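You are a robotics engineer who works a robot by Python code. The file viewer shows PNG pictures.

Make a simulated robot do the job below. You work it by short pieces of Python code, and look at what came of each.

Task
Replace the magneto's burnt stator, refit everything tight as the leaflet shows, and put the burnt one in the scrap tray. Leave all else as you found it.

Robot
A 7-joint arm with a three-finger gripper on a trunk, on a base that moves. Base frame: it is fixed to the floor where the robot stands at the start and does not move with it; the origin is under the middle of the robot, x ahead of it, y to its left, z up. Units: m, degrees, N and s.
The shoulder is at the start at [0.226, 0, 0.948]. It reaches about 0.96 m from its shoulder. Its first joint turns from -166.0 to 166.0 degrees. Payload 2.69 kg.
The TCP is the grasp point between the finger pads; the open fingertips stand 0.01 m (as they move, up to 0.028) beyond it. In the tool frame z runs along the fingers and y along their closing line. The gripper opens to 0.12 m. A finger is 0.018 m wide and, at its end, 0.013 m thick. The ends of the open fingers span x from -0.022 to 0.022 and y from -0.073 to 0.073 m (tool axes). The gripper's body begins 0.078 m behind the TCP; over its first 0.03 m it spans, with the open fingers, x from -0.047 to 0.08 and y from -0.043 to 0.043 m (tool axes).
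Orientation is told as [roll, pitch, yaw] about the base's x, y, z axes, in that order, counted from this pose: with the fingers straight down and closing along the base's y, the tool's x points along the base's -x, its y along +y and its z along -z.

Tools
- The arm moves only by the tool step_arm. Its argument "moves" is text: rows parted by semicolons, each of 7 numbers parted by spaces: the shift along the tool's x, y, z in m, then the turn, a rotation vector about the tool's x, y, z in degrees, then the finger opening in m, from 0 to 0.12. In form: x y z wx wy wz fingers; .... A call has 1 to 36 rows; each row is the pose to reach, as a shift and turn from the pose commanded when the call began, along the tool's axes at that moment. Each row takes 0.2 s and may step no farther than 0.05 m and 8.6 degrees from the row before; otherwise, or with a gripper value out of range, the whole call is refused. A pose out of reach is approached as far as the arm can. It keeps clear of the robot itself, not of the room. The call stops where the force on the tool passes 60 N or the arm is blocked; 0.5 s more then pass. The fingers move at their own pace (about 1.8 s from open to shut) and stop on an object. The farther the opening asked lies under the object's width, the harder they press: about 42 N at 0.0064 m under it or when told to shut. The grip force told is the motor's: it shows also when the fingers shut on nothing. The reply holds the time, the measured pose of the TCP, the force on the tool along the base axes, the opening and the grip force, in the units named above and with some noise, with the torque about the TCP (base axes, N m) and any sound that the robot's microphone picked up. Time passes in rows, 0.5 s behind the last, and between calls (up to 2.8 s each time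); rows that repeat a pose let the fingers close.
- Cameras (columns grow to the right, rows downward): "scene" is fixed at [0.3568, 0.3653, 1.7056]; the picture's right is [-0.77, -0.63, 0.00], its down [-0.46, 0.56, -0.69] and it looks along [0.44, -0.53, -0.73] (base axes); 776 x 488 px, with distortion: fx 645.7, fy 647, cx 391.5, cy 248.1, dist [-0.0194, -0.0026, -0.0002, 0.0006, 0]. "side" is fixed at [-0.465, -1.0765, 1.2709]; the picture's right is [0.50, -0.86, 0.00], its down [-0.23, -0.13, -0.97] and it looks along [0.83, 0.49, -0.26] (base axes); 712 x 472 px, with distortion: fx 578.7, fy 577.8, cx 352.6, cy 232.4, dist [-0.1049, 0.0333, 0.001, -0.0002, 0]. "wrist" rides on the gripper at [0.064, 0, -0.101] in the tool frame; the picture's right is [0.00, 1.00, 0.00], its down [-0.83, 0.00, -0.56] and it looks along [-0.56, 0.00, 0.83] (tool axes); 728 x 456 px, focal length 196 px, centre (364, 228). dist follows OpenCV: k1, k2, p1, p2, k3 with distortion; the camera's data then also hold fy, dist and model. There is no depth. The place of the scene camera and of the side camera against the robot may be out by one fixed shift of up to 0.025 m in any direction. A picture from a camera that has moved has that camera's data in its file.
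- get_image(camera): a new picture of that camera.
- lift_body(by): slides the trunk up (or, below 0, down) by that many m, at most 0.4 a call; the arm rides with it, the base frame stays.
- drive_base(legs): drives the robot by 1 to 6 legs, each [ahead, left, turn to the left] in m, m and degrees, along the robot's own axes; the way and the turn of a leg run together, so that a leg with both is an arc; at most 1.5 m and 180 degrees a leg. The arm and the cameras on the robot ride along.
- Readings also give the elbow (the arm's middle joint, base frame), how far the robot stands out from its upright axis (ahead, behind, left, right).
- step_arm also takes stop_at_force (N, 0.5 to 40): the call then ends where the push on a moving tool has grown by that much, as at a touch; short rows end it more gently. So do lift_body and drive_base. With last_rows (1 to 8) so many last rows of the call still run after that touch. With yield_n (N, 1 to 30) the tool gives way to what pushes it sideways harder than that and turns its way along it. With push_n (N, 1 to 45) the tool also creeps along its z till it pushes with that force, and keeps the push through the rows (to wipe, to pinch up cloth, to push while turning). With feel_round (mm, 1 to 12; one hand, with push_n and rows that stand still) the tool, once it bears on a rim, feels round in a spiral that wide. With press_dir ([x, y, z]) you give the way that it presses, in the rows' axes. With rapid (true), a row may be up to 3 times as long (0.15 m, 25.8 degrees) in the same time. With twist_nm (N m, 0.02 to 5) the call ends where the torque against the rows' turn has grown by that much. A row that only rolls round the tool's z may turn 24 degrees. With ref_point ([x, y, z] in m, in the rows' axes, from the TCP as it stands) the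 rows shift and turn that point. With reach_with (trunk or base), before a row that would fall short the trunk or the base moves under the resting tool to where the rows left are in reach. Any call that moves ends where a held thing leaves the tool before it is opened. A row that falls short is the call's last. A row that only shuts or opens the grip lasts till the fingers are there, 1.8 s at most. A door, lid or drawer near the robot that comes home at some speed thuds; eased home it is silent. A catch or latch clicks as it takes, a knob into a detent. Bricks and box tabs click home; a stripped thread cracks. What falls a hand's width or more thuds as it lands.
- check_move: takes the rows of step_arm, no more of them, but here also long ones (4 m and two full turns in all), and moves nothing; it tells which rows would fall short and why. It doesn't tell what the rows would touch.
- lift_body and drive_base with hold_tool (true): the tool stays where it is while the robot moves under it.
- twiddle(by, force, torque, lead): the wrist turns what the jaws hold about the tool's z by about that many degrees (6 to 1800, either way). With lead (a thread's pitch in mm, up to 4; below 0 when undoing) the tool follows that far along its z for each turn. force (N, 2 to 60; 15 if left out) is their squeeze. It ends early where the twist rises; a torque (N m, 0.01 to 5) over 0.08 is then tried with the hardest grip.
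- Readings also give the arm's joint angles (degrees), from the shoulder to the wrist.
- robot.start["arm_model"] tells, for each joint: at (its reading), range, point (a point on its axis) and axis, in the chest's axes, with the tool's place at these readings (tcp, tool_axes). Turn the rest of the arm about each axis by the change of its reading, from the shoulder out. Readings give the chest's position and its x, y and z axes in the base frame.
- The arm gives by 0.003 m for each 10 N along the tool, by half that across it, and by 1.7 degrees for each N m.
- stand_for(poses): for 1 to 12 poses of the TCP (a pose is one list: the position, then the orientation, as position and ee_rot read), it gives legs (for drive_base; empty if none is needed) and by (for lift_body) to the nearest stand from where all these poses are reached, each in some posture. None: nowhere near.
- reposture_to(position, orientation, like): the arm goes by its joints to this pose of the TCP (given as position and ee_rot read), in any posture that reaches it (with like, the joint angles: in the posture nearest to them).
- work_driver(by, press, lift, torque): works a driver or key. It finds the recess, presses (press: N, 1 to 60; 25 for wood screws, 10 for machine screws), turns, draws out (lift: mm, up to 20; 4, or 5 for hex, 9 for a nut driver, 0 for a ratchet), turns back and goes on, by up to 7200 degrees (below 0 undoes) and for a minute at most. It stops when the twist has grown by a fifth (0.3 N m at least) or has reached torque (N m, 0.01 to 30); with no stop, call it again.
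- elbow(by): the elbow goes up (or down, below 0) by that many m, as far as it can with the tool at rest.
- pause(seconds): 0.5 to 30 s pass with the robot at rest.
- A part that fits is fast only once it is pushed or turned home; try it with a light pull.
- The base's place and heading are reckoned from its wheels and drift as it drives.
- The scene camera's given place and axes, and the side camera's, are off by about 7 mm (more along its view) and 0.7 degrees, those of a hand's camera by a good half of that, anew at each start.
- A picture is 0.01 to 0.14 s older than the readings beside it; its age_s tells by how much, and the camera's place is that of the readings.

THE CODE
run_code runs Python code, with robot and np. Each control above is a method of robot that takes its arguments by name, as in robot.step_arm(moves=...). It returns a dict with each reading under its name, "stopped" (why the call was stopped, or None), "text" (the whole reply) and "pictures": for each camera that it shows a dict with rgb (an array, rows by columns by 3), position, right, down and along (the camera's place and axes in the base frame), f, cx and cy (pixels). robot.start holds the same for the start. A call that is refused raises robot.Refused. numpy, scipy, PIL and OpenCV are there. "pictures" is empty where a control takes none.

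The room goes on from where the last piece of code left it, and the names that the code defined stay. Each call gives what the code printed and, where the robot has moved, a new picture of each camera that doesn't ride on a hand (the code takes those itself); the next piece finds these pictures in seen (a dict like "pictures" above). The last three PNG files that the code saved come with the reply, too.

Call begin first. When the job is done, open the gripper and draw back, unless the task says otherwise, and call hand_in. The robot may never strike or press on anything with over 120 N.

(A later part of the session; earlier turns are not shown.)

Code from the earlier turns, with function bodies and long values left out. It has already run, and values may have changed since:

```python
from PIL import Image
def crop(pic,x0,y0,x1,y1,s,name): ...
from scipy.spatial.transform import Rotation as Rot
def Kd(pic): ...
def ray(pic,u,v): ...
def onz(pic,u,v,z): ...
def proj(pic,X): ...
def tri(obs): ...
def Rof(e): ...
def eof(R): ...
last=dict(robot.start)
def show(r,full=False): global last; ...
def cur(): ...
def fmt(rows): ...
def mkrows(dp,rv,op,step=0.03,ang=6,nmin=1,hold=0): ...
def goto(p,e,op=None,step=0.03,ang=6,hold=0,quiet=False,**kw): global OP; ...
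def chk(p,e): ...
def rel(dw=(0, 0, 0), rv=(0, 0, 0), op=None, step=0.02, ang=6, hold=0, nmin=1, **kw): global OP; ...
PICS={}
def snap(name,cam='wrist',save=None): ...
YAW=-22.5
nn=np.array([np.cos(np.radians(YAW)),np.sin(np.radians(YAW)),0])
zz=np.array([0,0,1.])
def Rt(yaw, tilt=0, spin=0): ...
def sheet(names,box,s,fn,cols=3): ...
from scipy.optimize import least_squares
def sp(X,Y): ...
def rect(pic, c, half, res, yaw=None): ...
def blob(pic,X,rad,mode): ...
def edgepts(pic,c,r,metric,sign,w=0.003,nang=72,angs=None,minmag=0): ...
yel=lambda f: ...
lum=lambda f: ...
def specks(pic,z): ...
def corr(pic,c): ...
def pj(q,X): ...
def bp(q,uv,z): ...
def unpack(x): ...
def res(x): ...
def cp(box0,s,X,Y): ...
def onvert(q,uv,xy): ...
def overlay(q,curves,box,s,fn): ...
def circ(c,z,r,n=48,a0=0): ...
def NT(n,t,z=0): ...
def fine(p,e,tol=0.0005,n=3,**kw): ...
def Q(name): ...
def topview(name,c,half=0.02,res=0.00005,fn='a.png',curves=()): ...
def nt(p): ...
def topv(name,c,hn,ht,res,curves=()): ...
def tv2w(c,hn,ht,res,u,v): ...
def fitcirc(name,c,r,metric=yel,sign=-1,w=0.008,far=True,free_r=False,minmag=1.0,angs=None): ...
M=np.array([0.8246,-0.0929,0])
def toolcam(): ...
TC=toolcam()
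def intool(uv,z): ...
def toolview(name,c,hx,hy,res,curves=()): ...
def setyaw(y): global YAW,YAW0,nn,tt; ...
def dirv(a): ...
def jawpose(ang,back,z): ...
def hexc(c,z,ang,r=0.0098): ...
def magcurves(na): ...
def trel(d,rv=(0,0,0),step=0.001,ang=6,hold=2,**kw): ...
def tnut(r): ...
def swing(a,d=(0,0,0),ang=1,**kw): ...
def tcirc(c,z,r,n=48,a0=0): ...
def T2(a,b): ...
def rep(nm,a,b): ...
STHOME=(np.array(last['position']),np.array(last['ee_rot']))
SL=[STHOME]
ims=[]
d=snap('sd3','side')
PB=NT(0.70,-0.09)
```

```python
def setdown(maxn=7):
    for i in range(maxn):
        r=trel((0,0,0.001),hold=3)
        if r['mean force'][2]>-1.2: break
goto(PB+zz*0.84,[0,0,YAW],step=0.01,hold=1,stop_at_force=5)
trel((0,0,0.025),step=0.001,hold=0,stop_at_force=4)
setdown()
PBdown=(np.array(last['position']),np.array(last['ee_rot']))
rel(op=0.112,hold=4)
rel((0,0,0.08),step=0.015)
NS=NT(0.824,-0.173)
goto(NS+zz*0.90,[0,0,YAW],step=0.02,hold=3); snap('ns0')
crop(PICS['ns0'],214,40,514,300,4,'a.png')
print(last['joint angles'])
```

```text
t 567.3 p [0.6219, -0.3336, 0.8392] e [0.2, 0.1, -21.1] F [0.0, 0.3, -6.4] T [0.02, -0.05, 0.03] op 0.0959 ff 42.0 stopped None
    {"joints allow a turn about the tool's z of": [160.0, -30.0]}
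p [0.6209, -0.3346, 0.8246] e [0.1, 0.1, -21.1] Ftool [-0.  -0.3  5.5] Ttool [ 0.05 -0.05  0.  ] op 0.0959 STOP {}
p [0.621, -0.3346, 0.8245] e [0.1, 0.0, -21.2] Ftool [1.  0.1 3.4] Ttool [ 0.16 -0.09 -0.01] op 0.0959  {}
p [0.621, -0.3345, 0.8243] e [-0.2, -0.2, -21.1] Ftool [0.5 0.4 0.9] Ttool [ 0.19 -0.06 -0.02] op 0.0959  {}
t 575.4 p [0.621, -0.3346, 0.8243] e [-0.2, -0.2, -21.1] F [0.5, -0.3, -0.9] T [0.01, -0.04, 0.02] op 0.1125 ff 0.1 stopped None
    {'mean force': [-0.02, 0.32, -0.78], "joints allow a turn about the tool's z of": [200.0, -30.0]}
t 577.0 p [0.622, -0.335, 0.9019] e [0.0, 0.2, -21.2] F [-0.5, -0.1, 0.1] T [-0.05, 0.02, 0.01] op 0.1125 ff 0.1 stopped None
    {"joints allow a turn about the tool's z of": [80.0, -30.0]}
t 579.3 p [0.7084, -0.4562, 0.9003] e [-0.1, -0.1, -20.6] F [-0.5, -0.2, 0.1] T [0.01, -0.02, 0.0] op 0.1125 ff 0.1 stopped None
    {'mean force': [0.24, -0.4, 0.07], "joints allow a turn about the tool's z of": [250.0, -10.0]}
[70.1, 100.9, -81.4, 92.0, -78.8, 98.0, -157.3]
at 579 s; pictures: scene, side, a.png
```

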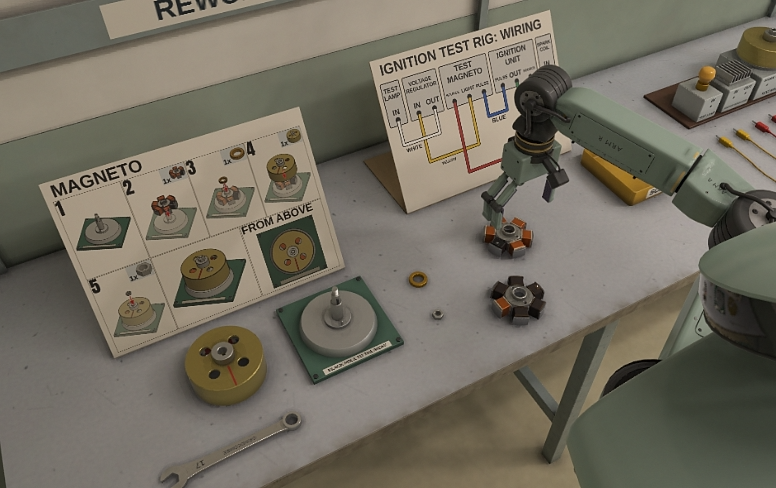

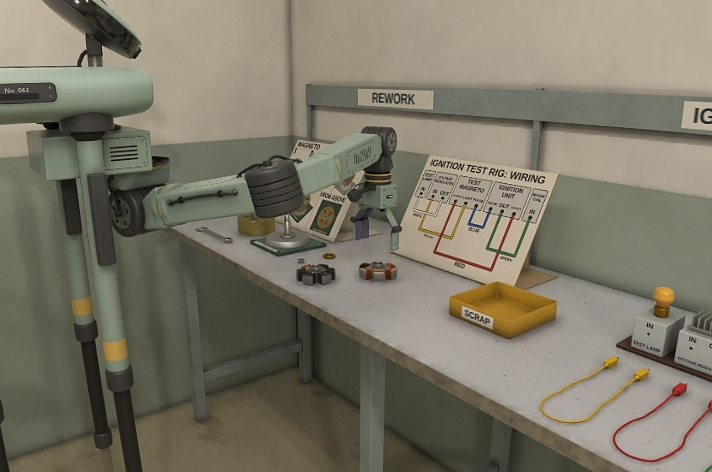

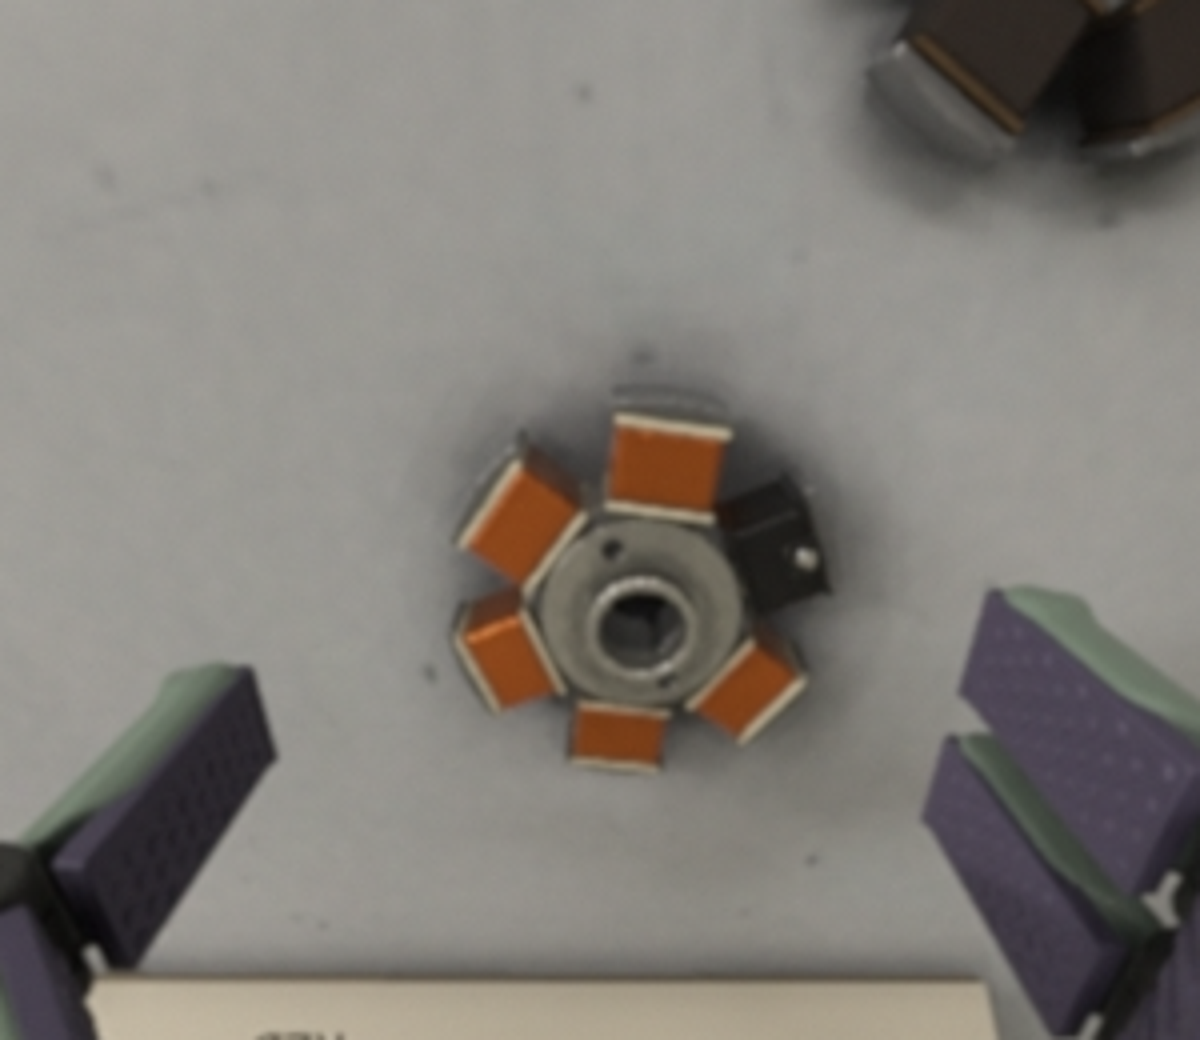

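```python
q=Q('ns0'); b0=(214,40)
zpl=0.859-0.0303
h1=onz(q,*cp(b0,4,613,548),zpl); h2=onz(q,*cp(b0,4,667,681),zpl); cc=onz(q,*cp(b0,4,641,629),zpl+0.008); dot=onz(q,*cp(b0,4,805,557),zpl-0.001)
print(h1,h2,(h1+h2)/2,cc,np.linalg.norm(h1-h2),np.degrees(np.arctan2((h2-h1)[1],(h2-h1)[0])),np.degrees(np.arctan2((dot-cc)[1],(dot-cc)[0])))
NSc=(h1+h2)/2; NSc[2]=0; BA=np.degrees(np.arctan2((h2-h1)[1],(h2-h1)[0]))+90
goto(NS+zz*0.97,[0,0,YAW],quiet=True)
goto(M-0.03*nn+zz*0.95,Rt(YAW,15),quiet=True)
goto(M-0.045*nn+zz*0.885,Rt(YAW,15),step=0.01,hold=3,stop_at_force=4); snap('sh0')
crop(PICS['sh0'],296,130,436,340,5,'a.png')
```

```text
[ 0.7009 -0.4525  0.8287] [ 0.7373 -0.4515  0.8287] [ 0.7191 -0.452   0.8287] [ 0.7182 -0.4521  0.8367] 0.03647886646216983 1.4975871231680487 89.69812467020013
t 586.8 p [0.7812, -0.076, 0.8856] e [0.2, -15.2, -21.0] F [0.6, 0.3, -0.2] T [0.0, -0.02, -0.03] op 0.1125 ff 0.1 stopped None
    {'mean force': [-0.14, -0.36, 0.13], "joints allow a turn about the tool's z of": [270.0, -70.0]}
at 587 s; pictures: scene, side, a.png
```

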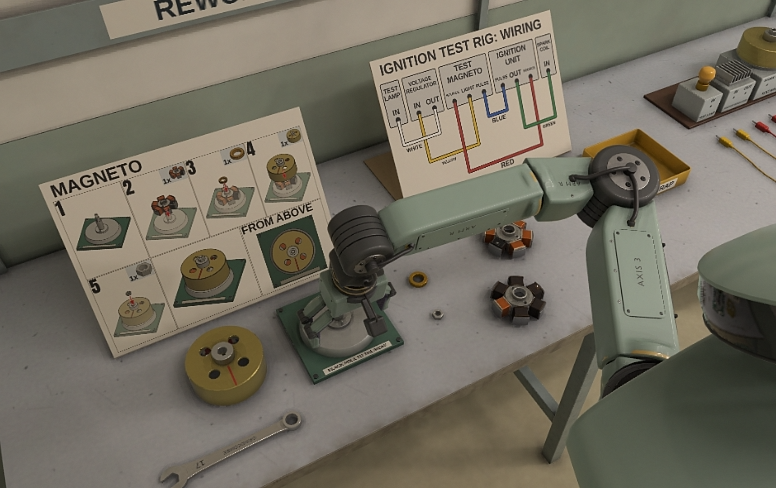

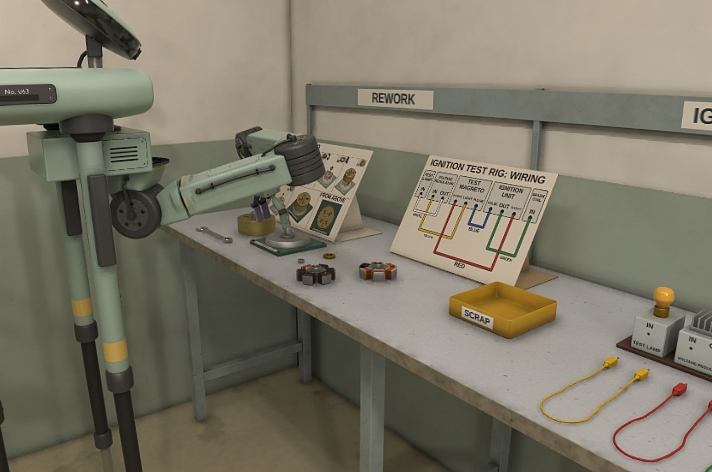

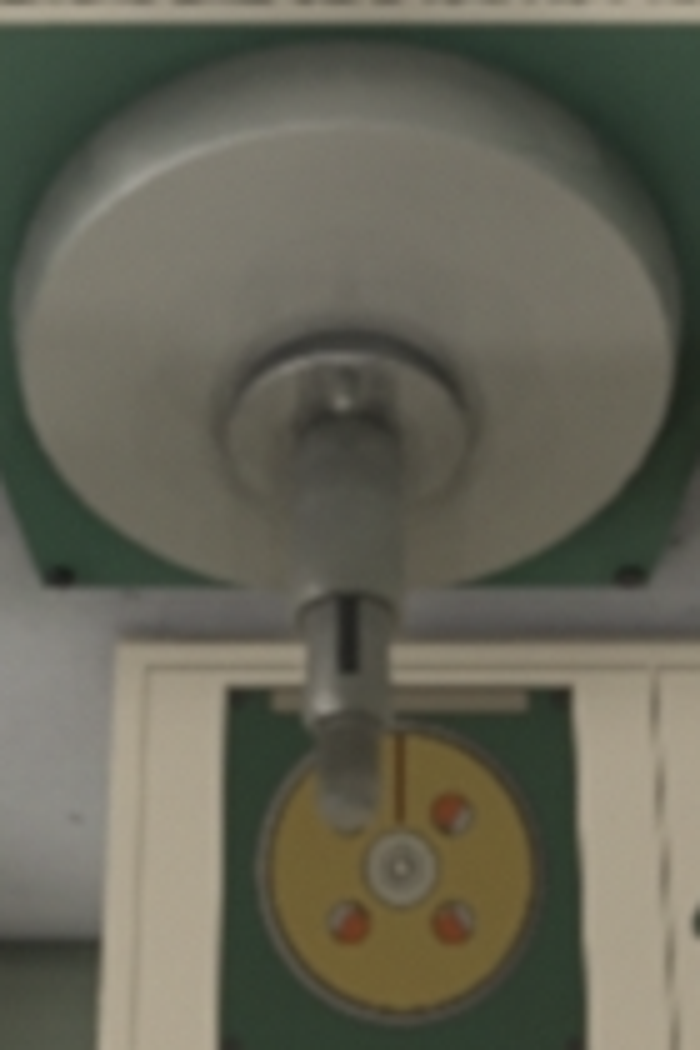

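```python
goto(M-0.045*nn+zz*0.96,Rt(YAW,15),step=0.015,quiet=True)
goto(NSc+zz*0.96,[0,0,YAW-40],quiet=True)
YB=BA+90-360
goto(NSc+zz*0.92,[0,0,YB],ang=8,quiet=True)
goto(NSc+zz*0.86,[0,0,YB],step=0.01,hold=3,stop_at_force=4)
snap('ns1')
zn=last['position'][2]-zpl
Image.fromarray(toolview('ns1',(0,0,zn),0.06,0.07,0.00012,[tcirc((0,0),zn,0.024),tcirc((0,0),zn,0.047),np.array([[0.06,0,0],[-0.06,0,0]])])).save('b.png')
```

```text
t 597.9 p [0.7198, -0.4516, 0.8591] e [0.0, 0.0, -178.2] F [1.0, 1.0, -0.5] T [0.0, 0.0, -0.02] op 0.1125 ff 0.0 stopped None
    {'mean force': [0.01, 0.11, 0.41], "joints allow a turn about the tool's z of": [180.0, -170.0]}
at 598 s; pictures: scene, side, b.png
```

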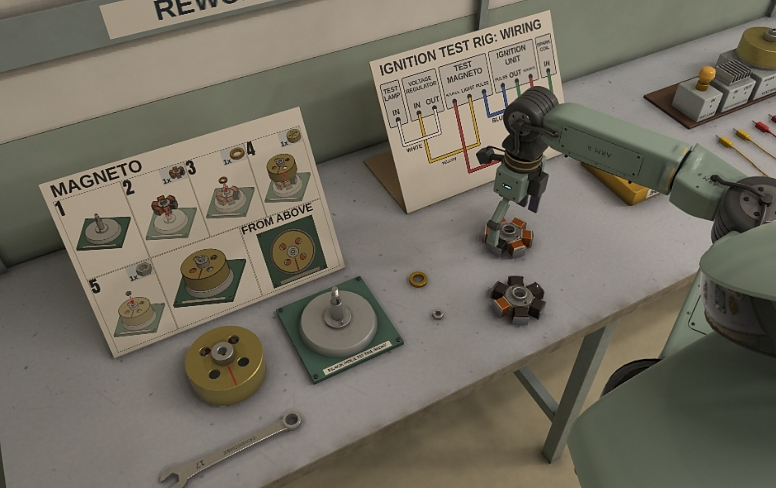

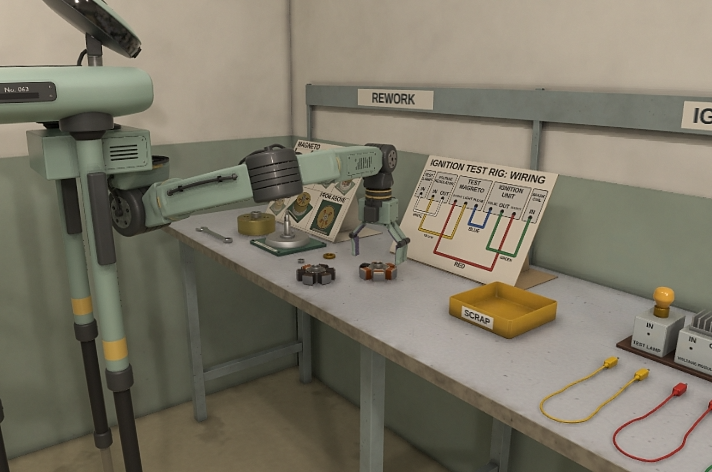

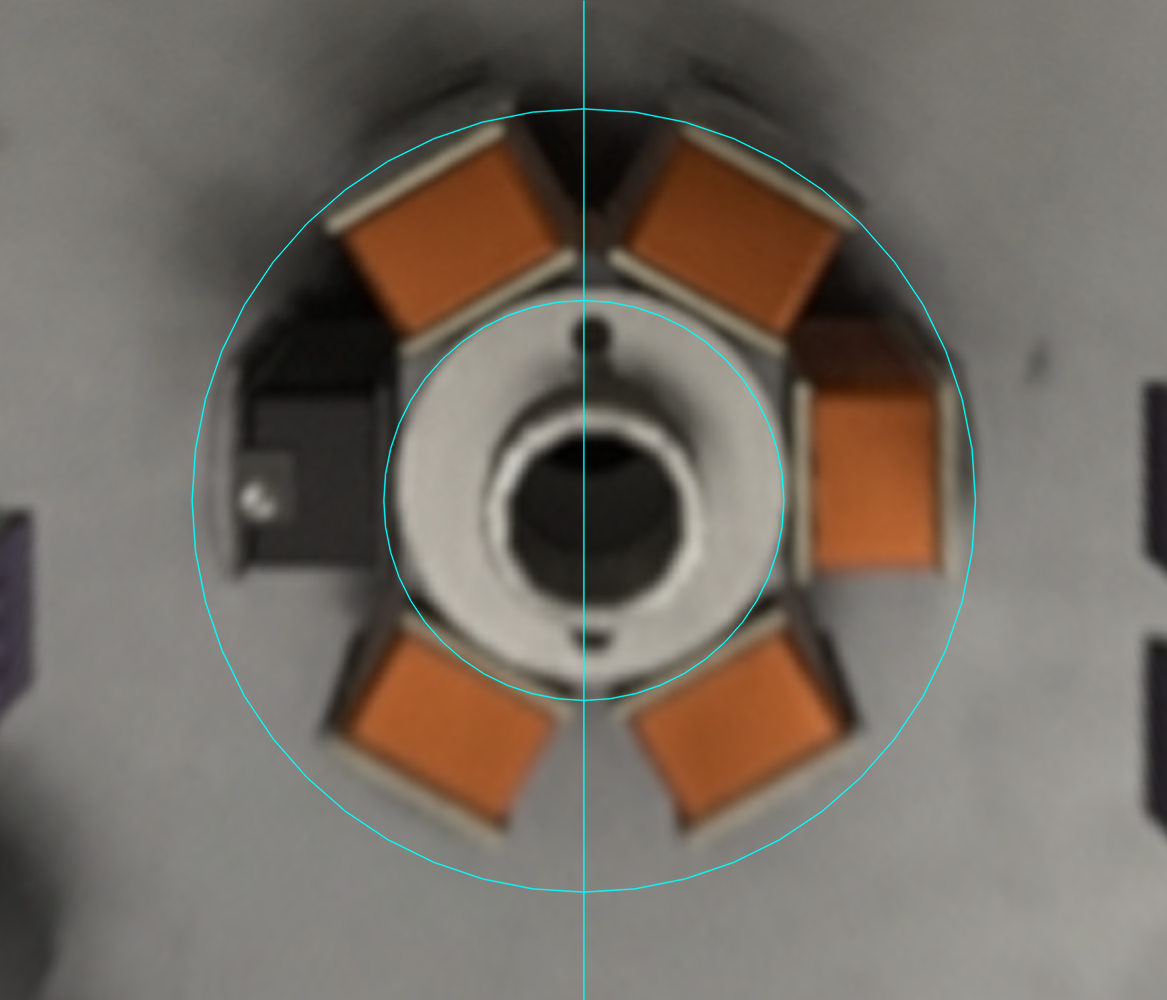

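```python
trel((0.0016,0.0009,last['position'][2]-0.8245),step=0.003,hold=2,stop_at_force=4)
OP=0.098; trel((0,0,0),hold=3)
OP=0.085; trel((0,0,0),hold=5); print(last['finger_force'])
snap('ns2')
trel((0,0,-0.02),step=0.003,hold=2)
trel((0,0,-0.11),step=0.015,hold=2)
goto(NSc+zz*0.96,[0,0,-100],ang=6,quiet=True)
goto(M+zz*0.9584,[0,0,-21.2],ang=5,step=0.02,hold=3)
snap('ns3')
a=PICS['z15']['rgb'].astype(float); b=PICS['ns3']['rgb'].astype(float)
crop(np.hstack([a[130:300,276:456],b[130:300,276:456]]),0,0,360,170,4.8,'a.png')
```

```text
p [0.7224, -0.453, 0.8263] e [0.0, 0.0, -178.2] Ftool [ 0.4  0.  -0.4] Ttool [ 0.01 -0.03 -0.01] op 0.1125  {}
p [0.7229, -0.4506, 0.825] e [0.0, 0.0, -178.2] Ftool [ 0.1  0.1 -0.2] Ttool [-0.01  0.01 -0.01] op 0.0984  {}
p [0.7231, -0.4505, 0.8252] e [0.0, 0.0, -178.2] Ftool [ 0.3 -0.1 -0.3] Ttool [-0.17  0.05 -0.02] op 0.0959  {}
41.5
p [0.7214, -0.4533, 0.8449] e [0.0, 0.1, -178.3] Ftool [0.1 0.1 6.4] Ttool [ 0.01 -0.02 -0.02] op 0.0959  {}
p [0.7228, -0.4538, 0.9559] e [0.0, 0.1, -178.1] Ftool [-0.3  0.1  5.2] Ttool [-0.01  0.01  0.03] op 0.0959  {}
t 615.9 p [0.8265, -0.0925, 0.9584] e [0.1, 0.2, -21.3] F [0.3, 0.2, -6.9] T [-0.02, 0.0, -0.01] op 0.0959 ff 41.6 stopped None
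    {'mean force': [-0.18, 0.39, -6.4], "joints allow a turn about the tool's z of": [290.0, -60.0]}
at 616 s; pictures: scene, side, a.png
```

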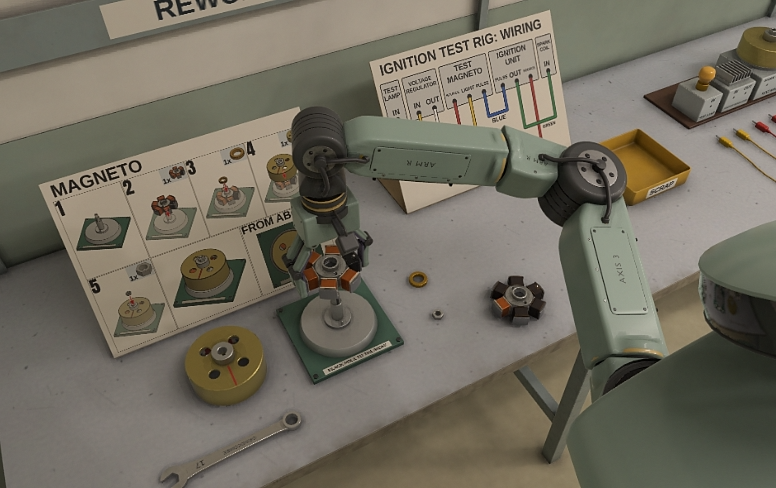

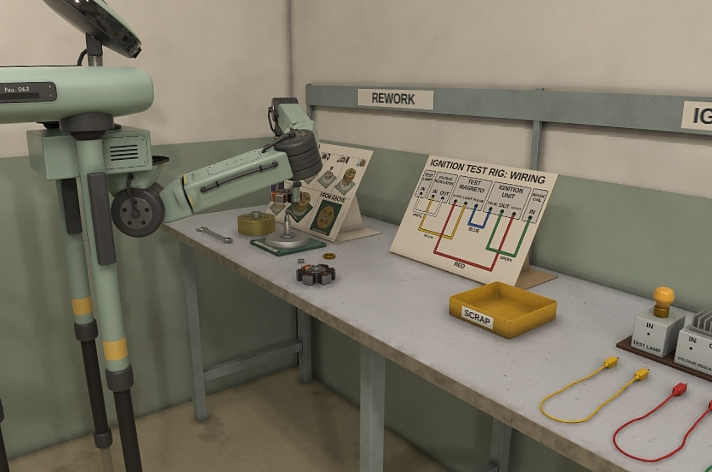

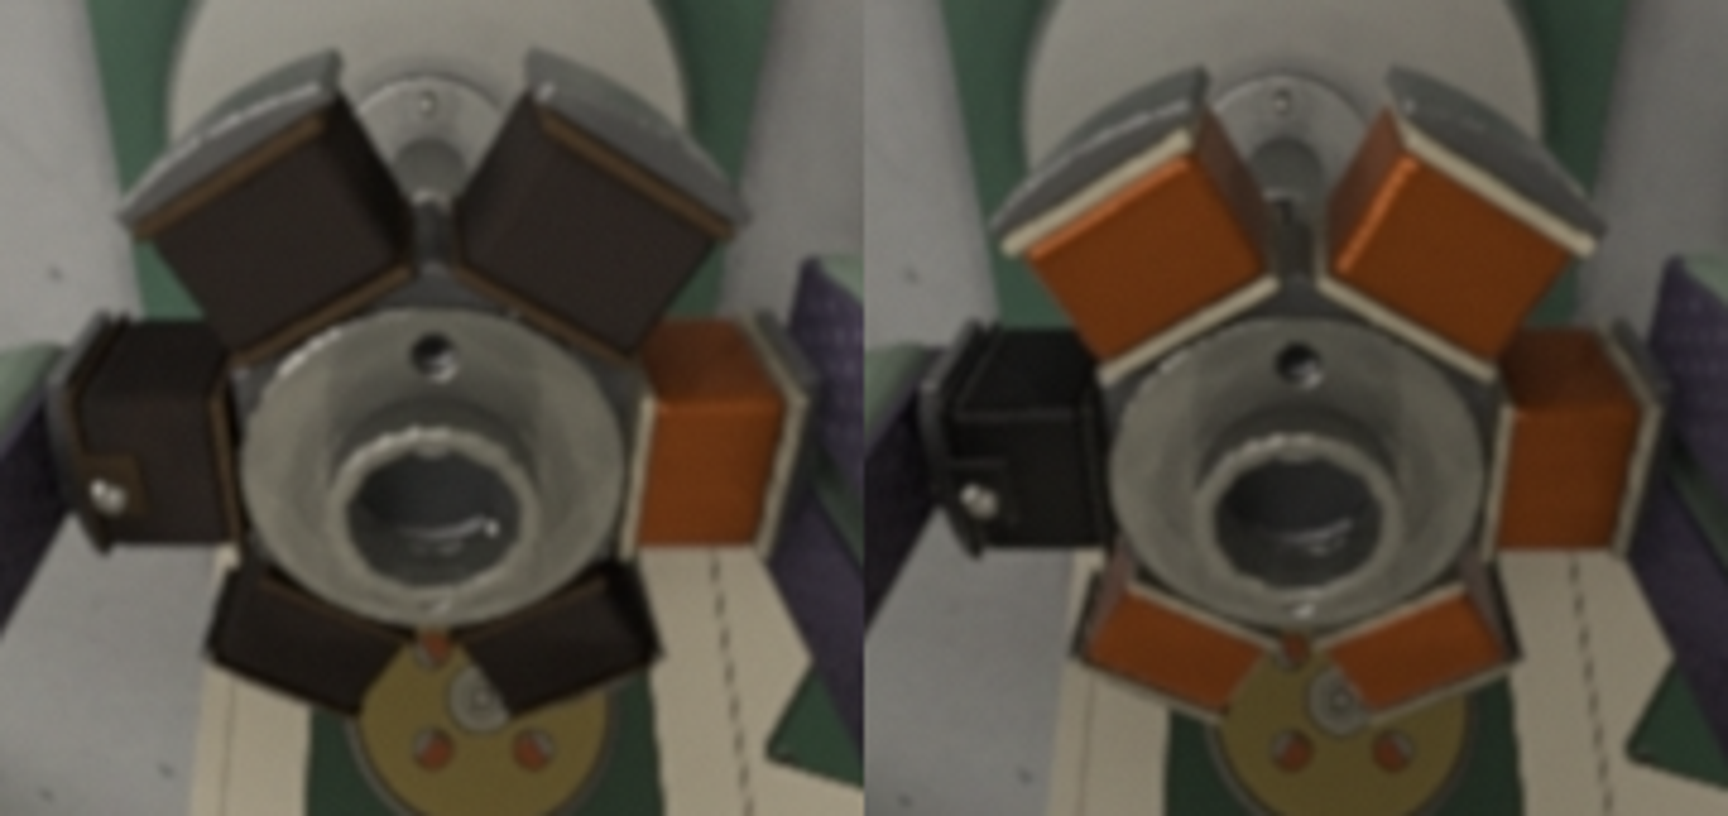

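```python
b0=(276,130)
old=[(135,237),(328,118),(540,118),(732,235),(797,398),(762,553),(108,495),(433,355),(412,270),(457,270),(234,367),(637,367)]
new=[(139,250),(326,135),(536,135),(729,250),(789,405),(756,556),(114,500),(434,365),(412,281),(456,282),(238,379),(631,378)]
Xo=intool([cp(b0,4.8,*x) for x in old],-0.002); un=np.array([cp(b0,4.8,*x) for x in new])
for nrot in (1,3):
    f=lambda x:(pj(TC,Rot.from_rotvec(np.r_[np.zeros(3-nrot),x[3:]]).apply(Xo)+x[:3])-un).ravel()
    s=least_squares(f,np.zeros(3+nrot),x_scale=0.001); print(s.x[:3],np.degrees(s.x[3:]),np.sqrt(np.mean(s.fun**2)))
print(np.array([x[0] for x in SL]))
# shaft axis in tool frame now, from seat and pin
for n,z in (('z15',0.9584),('ns3',0.9584)):
    print(n,fitcirc(n,M+0.8305*zz,0.0645,metric=yel,sign=-1,w=0.004,far=False,free_r=True,minmag=0.3,angs=np.r_[120:240:4]) if False else '')
print('pin old',intool(cp(b0,4.8,427,103),0.9584-0.838),'pin new',intool(cp(b0,4.8,1283-864,101),0.9584-0.838))
```

```text
[-0.0019 -0.      0.0013] [-0.1025] 0.3270369069912901
[-0.0018 -0.      0.0014] [-0.154   1.2016 -0.1232] 0.271708474979226
[[ 0.8255 -0.0928  0.8546]
 [ 0.8257 -0.0929  0.8546]
 [ 0.8246 -0.0925  0.8585]
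 [ 0.8249 -0.0926  0.8621]
 [ 0.8246 -0.093   0.8668]
 [ 0.8247 -0.0928  0.871 ]
 [ 0.8242 -0.0941  0.8773]
 [ 0.8248 -0.0925  0.8816]
 [ 0.8247 -0.0937  0.886 ]
 [ 0.8251 -0.0927  0.8921]
 [ 0.8244 -0.0925  0.9032]
 [ 0.8248 -0.0925  0.9123]
 [ 0.8235 -0.0935  0.9228]
 [ 0.8244 -0.0934  0.9329]
 [ 0.8246 -0.092   0.9428]
 [ 0.8228 -0.0936  0.9584]]
z15 
ns3 
pin old [[ 0.0184 -0.0005  0.1204]] pin new [[ 0.0188 -0.0023  0.1204]]
at 616 s; pictures: none, as the robot has not moved
```

```python
MS=np.array([0.8232,-0.0928,0])
goto(MS+zz*0.935,[0,0,-21.2],step=0.004,hold=2,stop_at_force=4)
goto(MS+zz*0.9045,[0,0,-21.2],step=0.003,hold=3,stop_at_force=4)
snap('ns4')
sheet(['z10','ns4'],(331,195,401,265),12,'a.png',2)
```

```text
t 617.7 p [0.822, -0.0911, 0.9353] e [-0.1, -0.1, -20.8] F [-0.4, 0.8, -6.7] T [0.01, 0.03, -0.06] op 0.0959 ff 42.0 stopped None
    {'mean force': [-0.11, 0.33, -6.21], "joints allow a turn about the tool's z of": [290.0, -60.0]}
t 620.7 p [0.8224, -0.0922, 0.9035] e [-0.1, -0.1, -21.4] F [0.6, 0.3, -5.9] T [0.02, 0.0, 0.0] op 0.0959 ff 42.2 stopped None
    {'mean force': [-0.22, 0.03, -6.17], "joints allow a turn about the tool's z of": [290.0, -60.0]}
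at 621 s; pictures: scene, side, a.png
```

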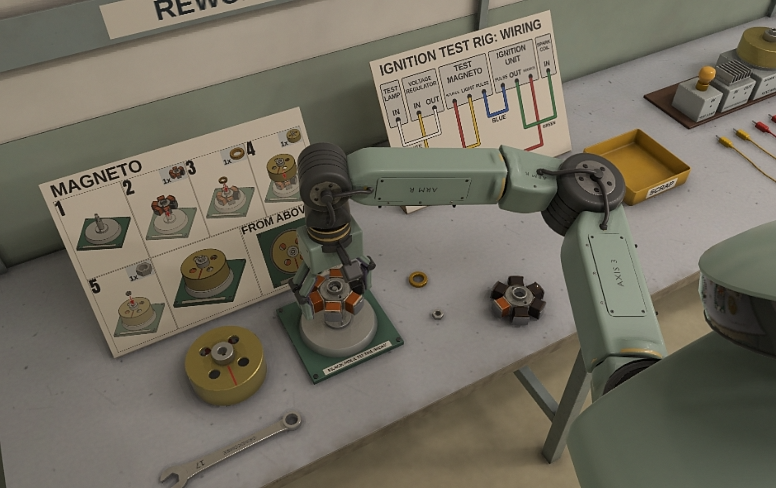

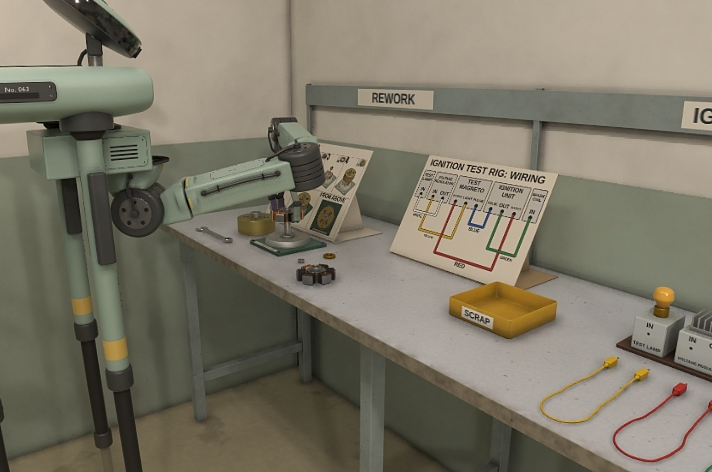

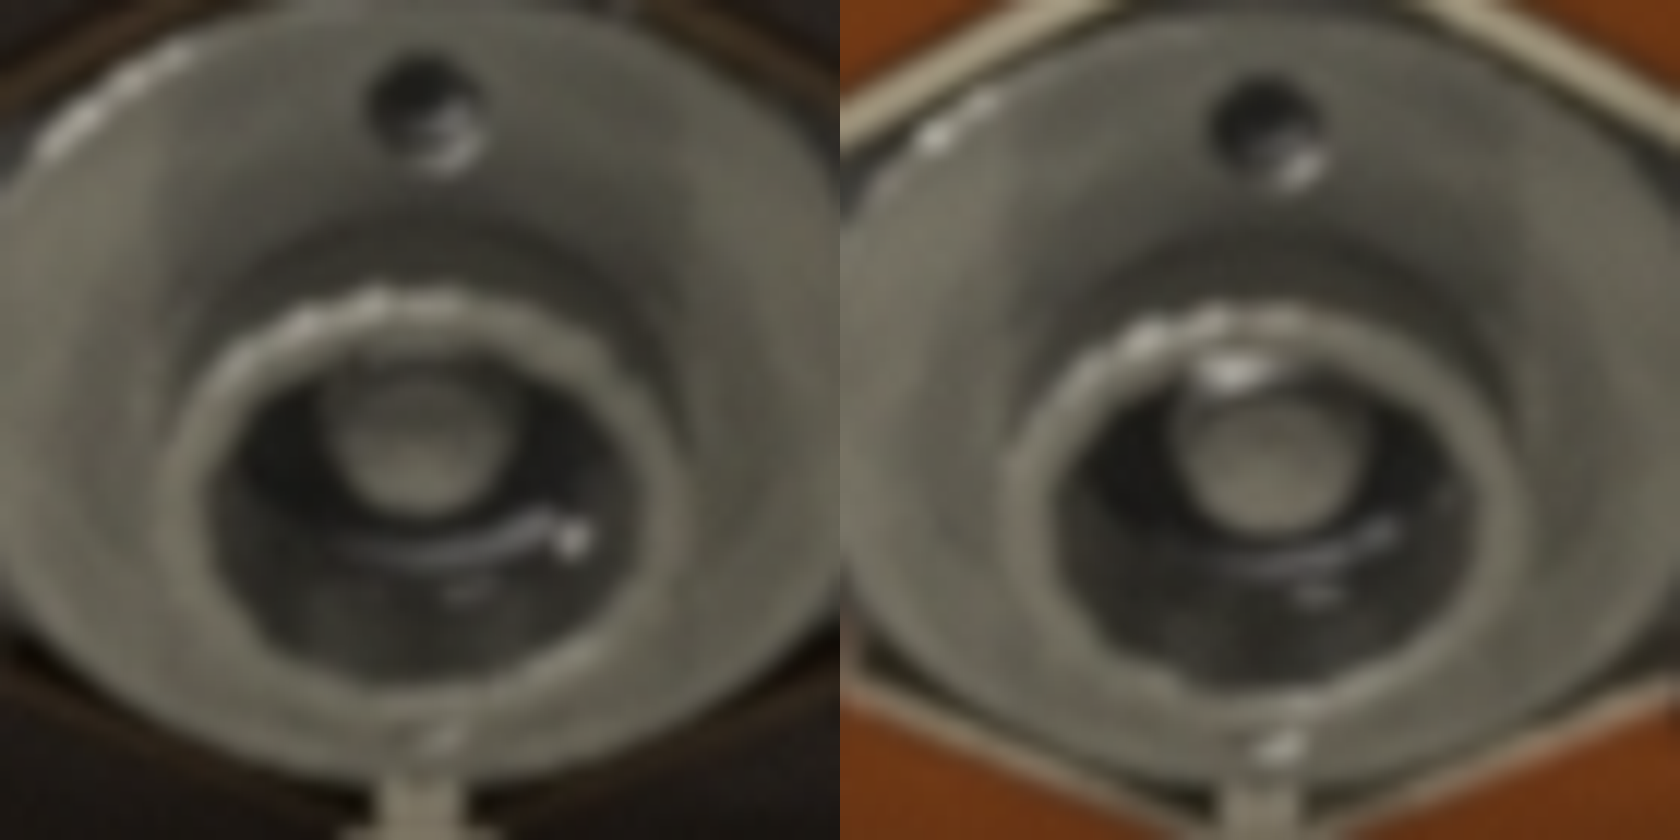

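```python
def insert(zgoal,W,step=0.004,n=20,stop=5,gain=0.00025):
    for i in range(n):
        R=cur()[1]; F=R.T@np.array(last.get('mean force',last['force']))
        dxy=np.clip(F[:2]*gain,-0.0006,0.0006)*(np.abs(F[:2])>0.8)
        dz=min(step,last['position'][2]-zgoal)
        if dz<0.0005: break
        r=trel((dxy[0],dxy[1],dz),step=0.001,hold=3,stop_at_force=stop)
        F=Rof(r['ee_rot']).T@np.array(r.get('mean force',r['force']))
        if r['stopped'] or F[2]<W-stop: break
insert(0.853,6.2)
snap('ns5')
sheet(['z0','ns5'],(266,140,466,330),4,'a.png',2)
```

```text
p [0.8239, -0.0922, 0.8998] e [-0.1, -0.1, -21.3] Ftool [0.1 0.3 6.6] Ttool [ 0.02 -0.02  0.  ] op 0.0959  {}
p [0.824, -0.0925, 0.8948] e [0.0, -0.1, -21.3] Ftool [0.1 0.4 5.6] Ttool [-0.01  0.04  0.02] op 0.0959  {}
p [0.8228, -0.0923, 0.895] e [-0.1, 0.0, -21.3] Ftool [1.9 0.9 7. ] Ttool [-0.05  0.04  0.02] op 0.0959 STOP {}
at 625 s; pictures: scene, side, a.png
```

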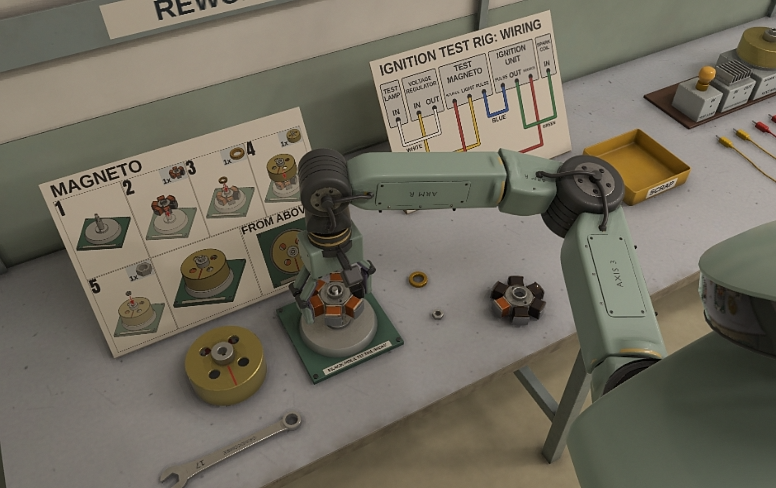

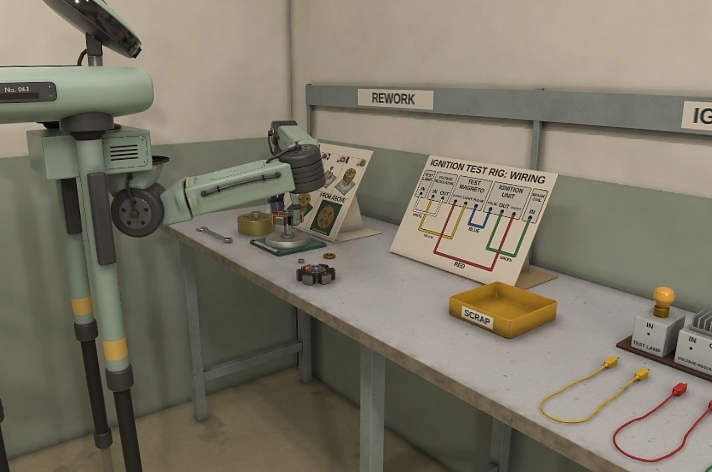

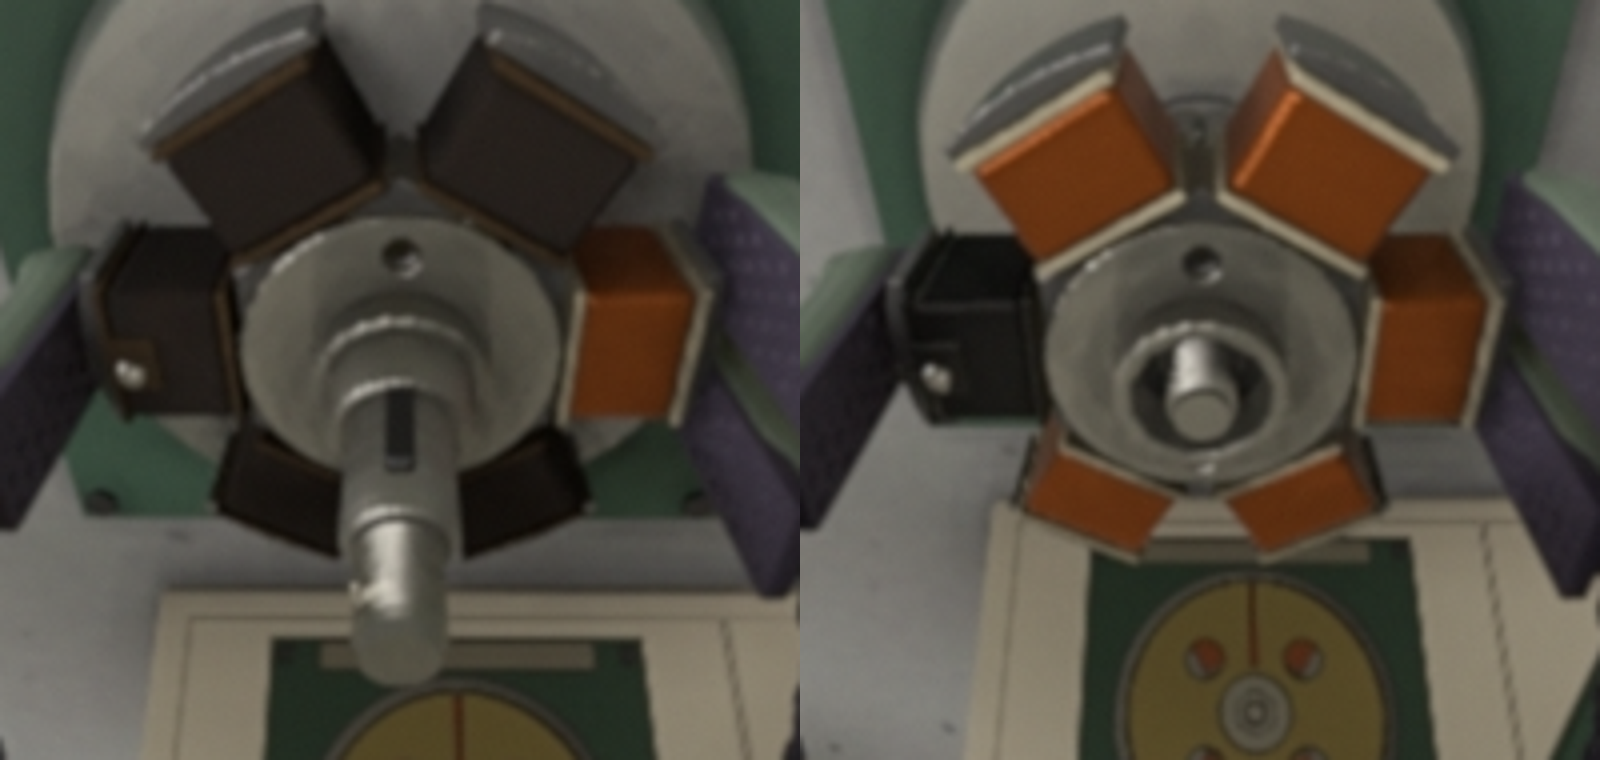

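```python
trel((0.0006,0.0003,0),hold=3)
insert(0.853,6.2,stop=6)
snap('ns5')
sheet(['z0','ns5'],(266,140,466,330),4,'a.png',2)
```

```text
p [0.8216, -0.0917, 0.8945] e [-0.1, -0.1, -21.4] Ftool [ 0.  -0.2  6.2] Ttool [-0.02 -0.    0.  ] op 0.0959  {}
p [0.8221, -0.0918, 0.8908] e [0.0, -0.1, -21.3] Ftool [0.1 0.6 6.2] Ttool [ 0.    0.03 -0.01] op 0.0959  {}
p [0.8217, -0.0918, 0.8866] e [-0.1, -0.1, -21.3] Ftool [-0.4 -0.2  6.3] Ttool [-0.01  0.    0.01] op 0.0959  {}
p [0.8225, -0.0916, 0.8812] e [-0.1, -0.1, -21.3] Ftool [0.9 0.1 6.1] Ttool [ 0.03  0.01 -0.01] op 0.0959  {}
p [0.8225, -0.0934, 0.8783] e [-0.1, -0.1, -21.4] Ftool [-0.5  0.   6.6] Ttool [ 0.03 -0.   -0.  ] op 0.0959  {}
p [0.8228, -0.0925, 0.8748] e [-0.1, -0.1, -21.3] Ftool [ 0.3 -0.4  6.1] Ttool [-0.01  0.    0.  ] op 0.0959  {}
p [0.8225, -0.0922, 0.8706] e [-0.1, -0.1, -21.3] Ftool [-0.1  0.1  6.2] Ttool [-0.01 -0.01 -0.01] op 0.0959  {}
p [0.8226, -0.0924, 0.8671] e [-0.1, -0.1, -21.3] Ftool [-0.2 -0.1  6.3] Ttool [0.02 0.02 0.01] op 0.0959  {}
p [0.8222, -0.0923, 0.8629] e [-0.1, -0.1, -21.4] Ftool [-0.2  0.1  6.1] Ttool [0.03 0.04 0.04] op 0.0959  {}
p [0.8221, -0.0914, 0.8587] e [-0.1, -0.1, -21.3] Ftool [-1.  -1.   6.1] Ttool [-0.02 -0.02 -0.06] op 0.0959  {}
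p [0.8223, -0.0926, 0.8559] e [0.0, -0.1, -21.4] Ftool [ 0.1 -0.7  0.5] Ttool [-0.05  0.01  0.01] op 0.0959 STOP {}
at 643 s; pictures: scene, side, a.png
```

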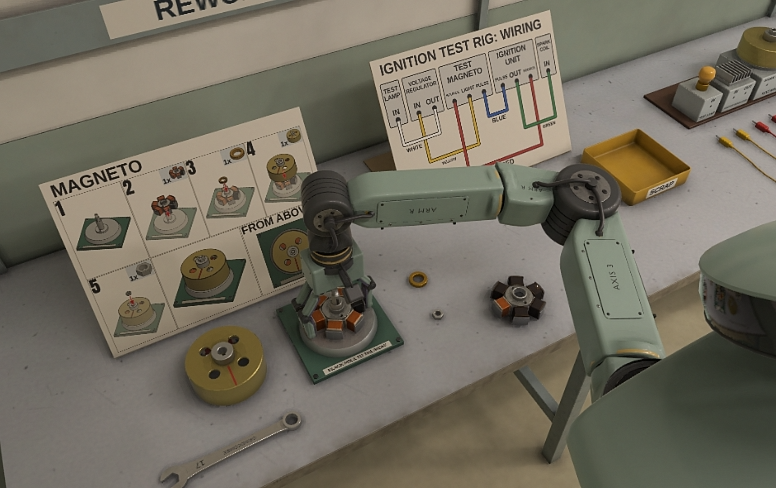

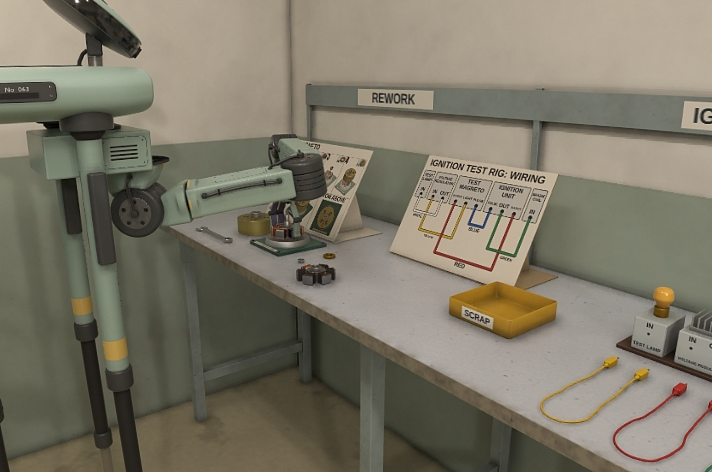

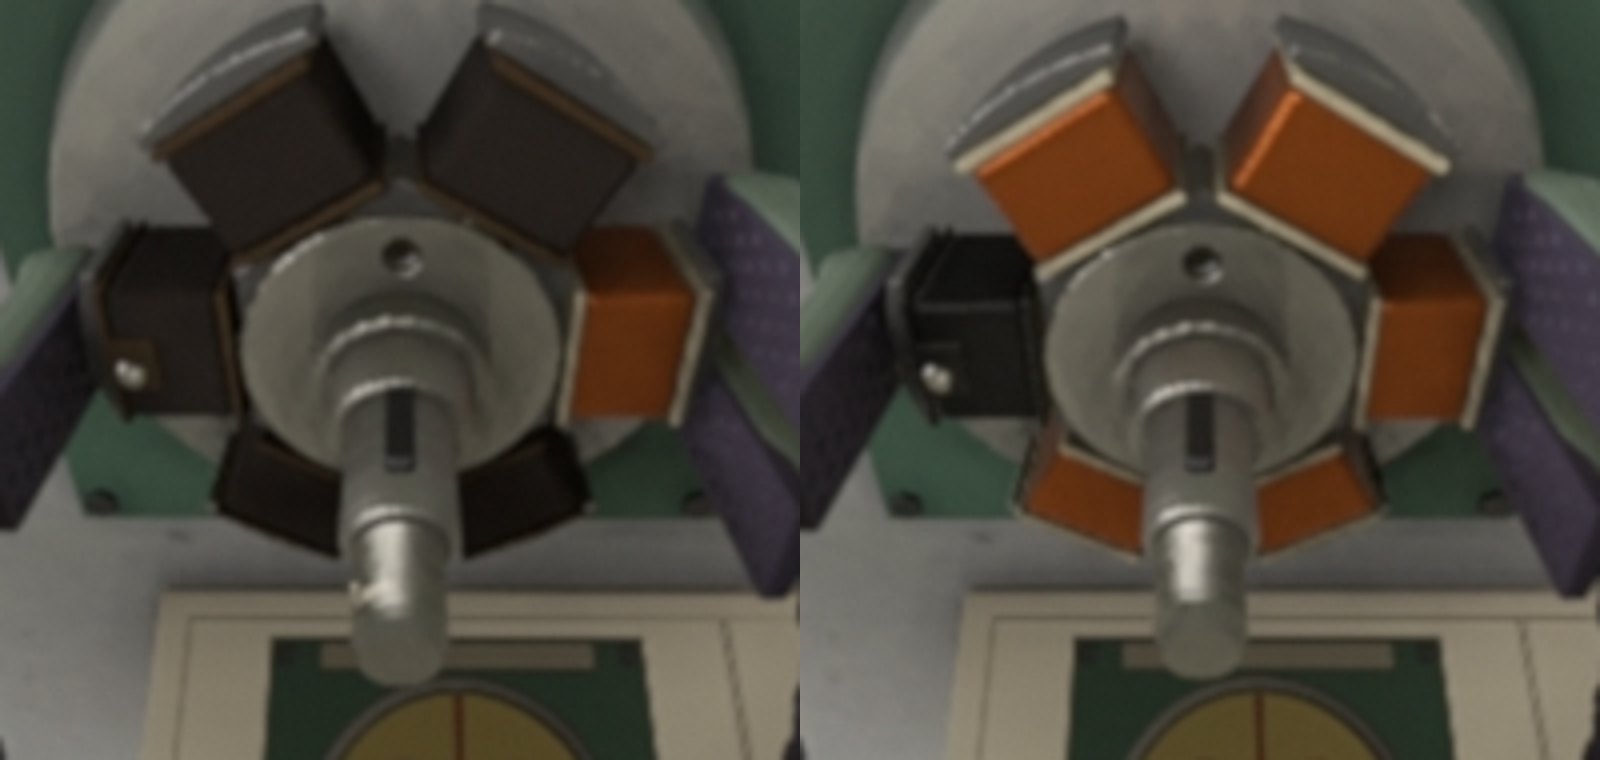

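```python
trel((0,0,0.0015),hold=3)
trel((0,0,0),(0,0,3.5),ang=0.5,hold=2,twist_nm=0.3)
a=last['ee_rot'][2]
trel((0,0,0),(0,0,-6),ang=0.5,hold=2,twist_nm=0.45)
b=last['ee_rot'][2]
trel((0,0,-0.001),(0,0,b-(a+b)/2),ang=0.5,hold=2)
OP=0.11; trel((0,0,0),hold=4)
goto(M+zz*0.8997,[0,0,YAW],step=0.006,hold=3); snap('ns6')
sheet(['y0','ns6'],(276,110,456,260),4.8,'a.png',2)
```

```text
p [0.8223, -0.0926, 0.8559] e [0.0, -0.1, -21.3] Ftool [ 0.1 -0.5  0.5] Ttool [-0.09  0.   -0.03] op 0.0959  {}
p [0.8223, -0.0927, 0.8559] e [0.0, -0.1, -22.0] Ftool [1.  0.1 4.4] Ttool [-0.06  0.04 -0.07] op 0.0959 STOP {}
p [0.8223, -0.0929, 0.856] e [0.0, 0.0, -20.2] Ftool [ 1.  -0.4  5.7] Ttool [-0.02  0.01  0.09] op 0.0959 STOP {}
p [0.8221, -0.0918, 0.8574] e [0.0, 0.1, -20.4] Ftool [0.6 0.3 7. ] Ttool [ 0.03  0.01 -0.02] op 0.0959  {}
p [0.8214, -0.0922, 0.8572] e [0.1, 0.1, -20.8] Ftool [ 0.2 -0.2  1. ] Ttool [0.02 0.   0.  ] op 0.1106  {}
t 652.3 p [0.8245, -0.0928, 0.8999] e [0.1, 0.1, -20.8] F [0.5, -0.4, 0.1] T [0.0, 0.02, 0.02] op 0.1106 ff 0.1 stopped None
    {'mean force': [-0.13, 0.01, 0.09], "joints allow a turn about the tool's z of": [290.0, -60.0]}
at 652 s; pictures: scene, side, a.png
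```

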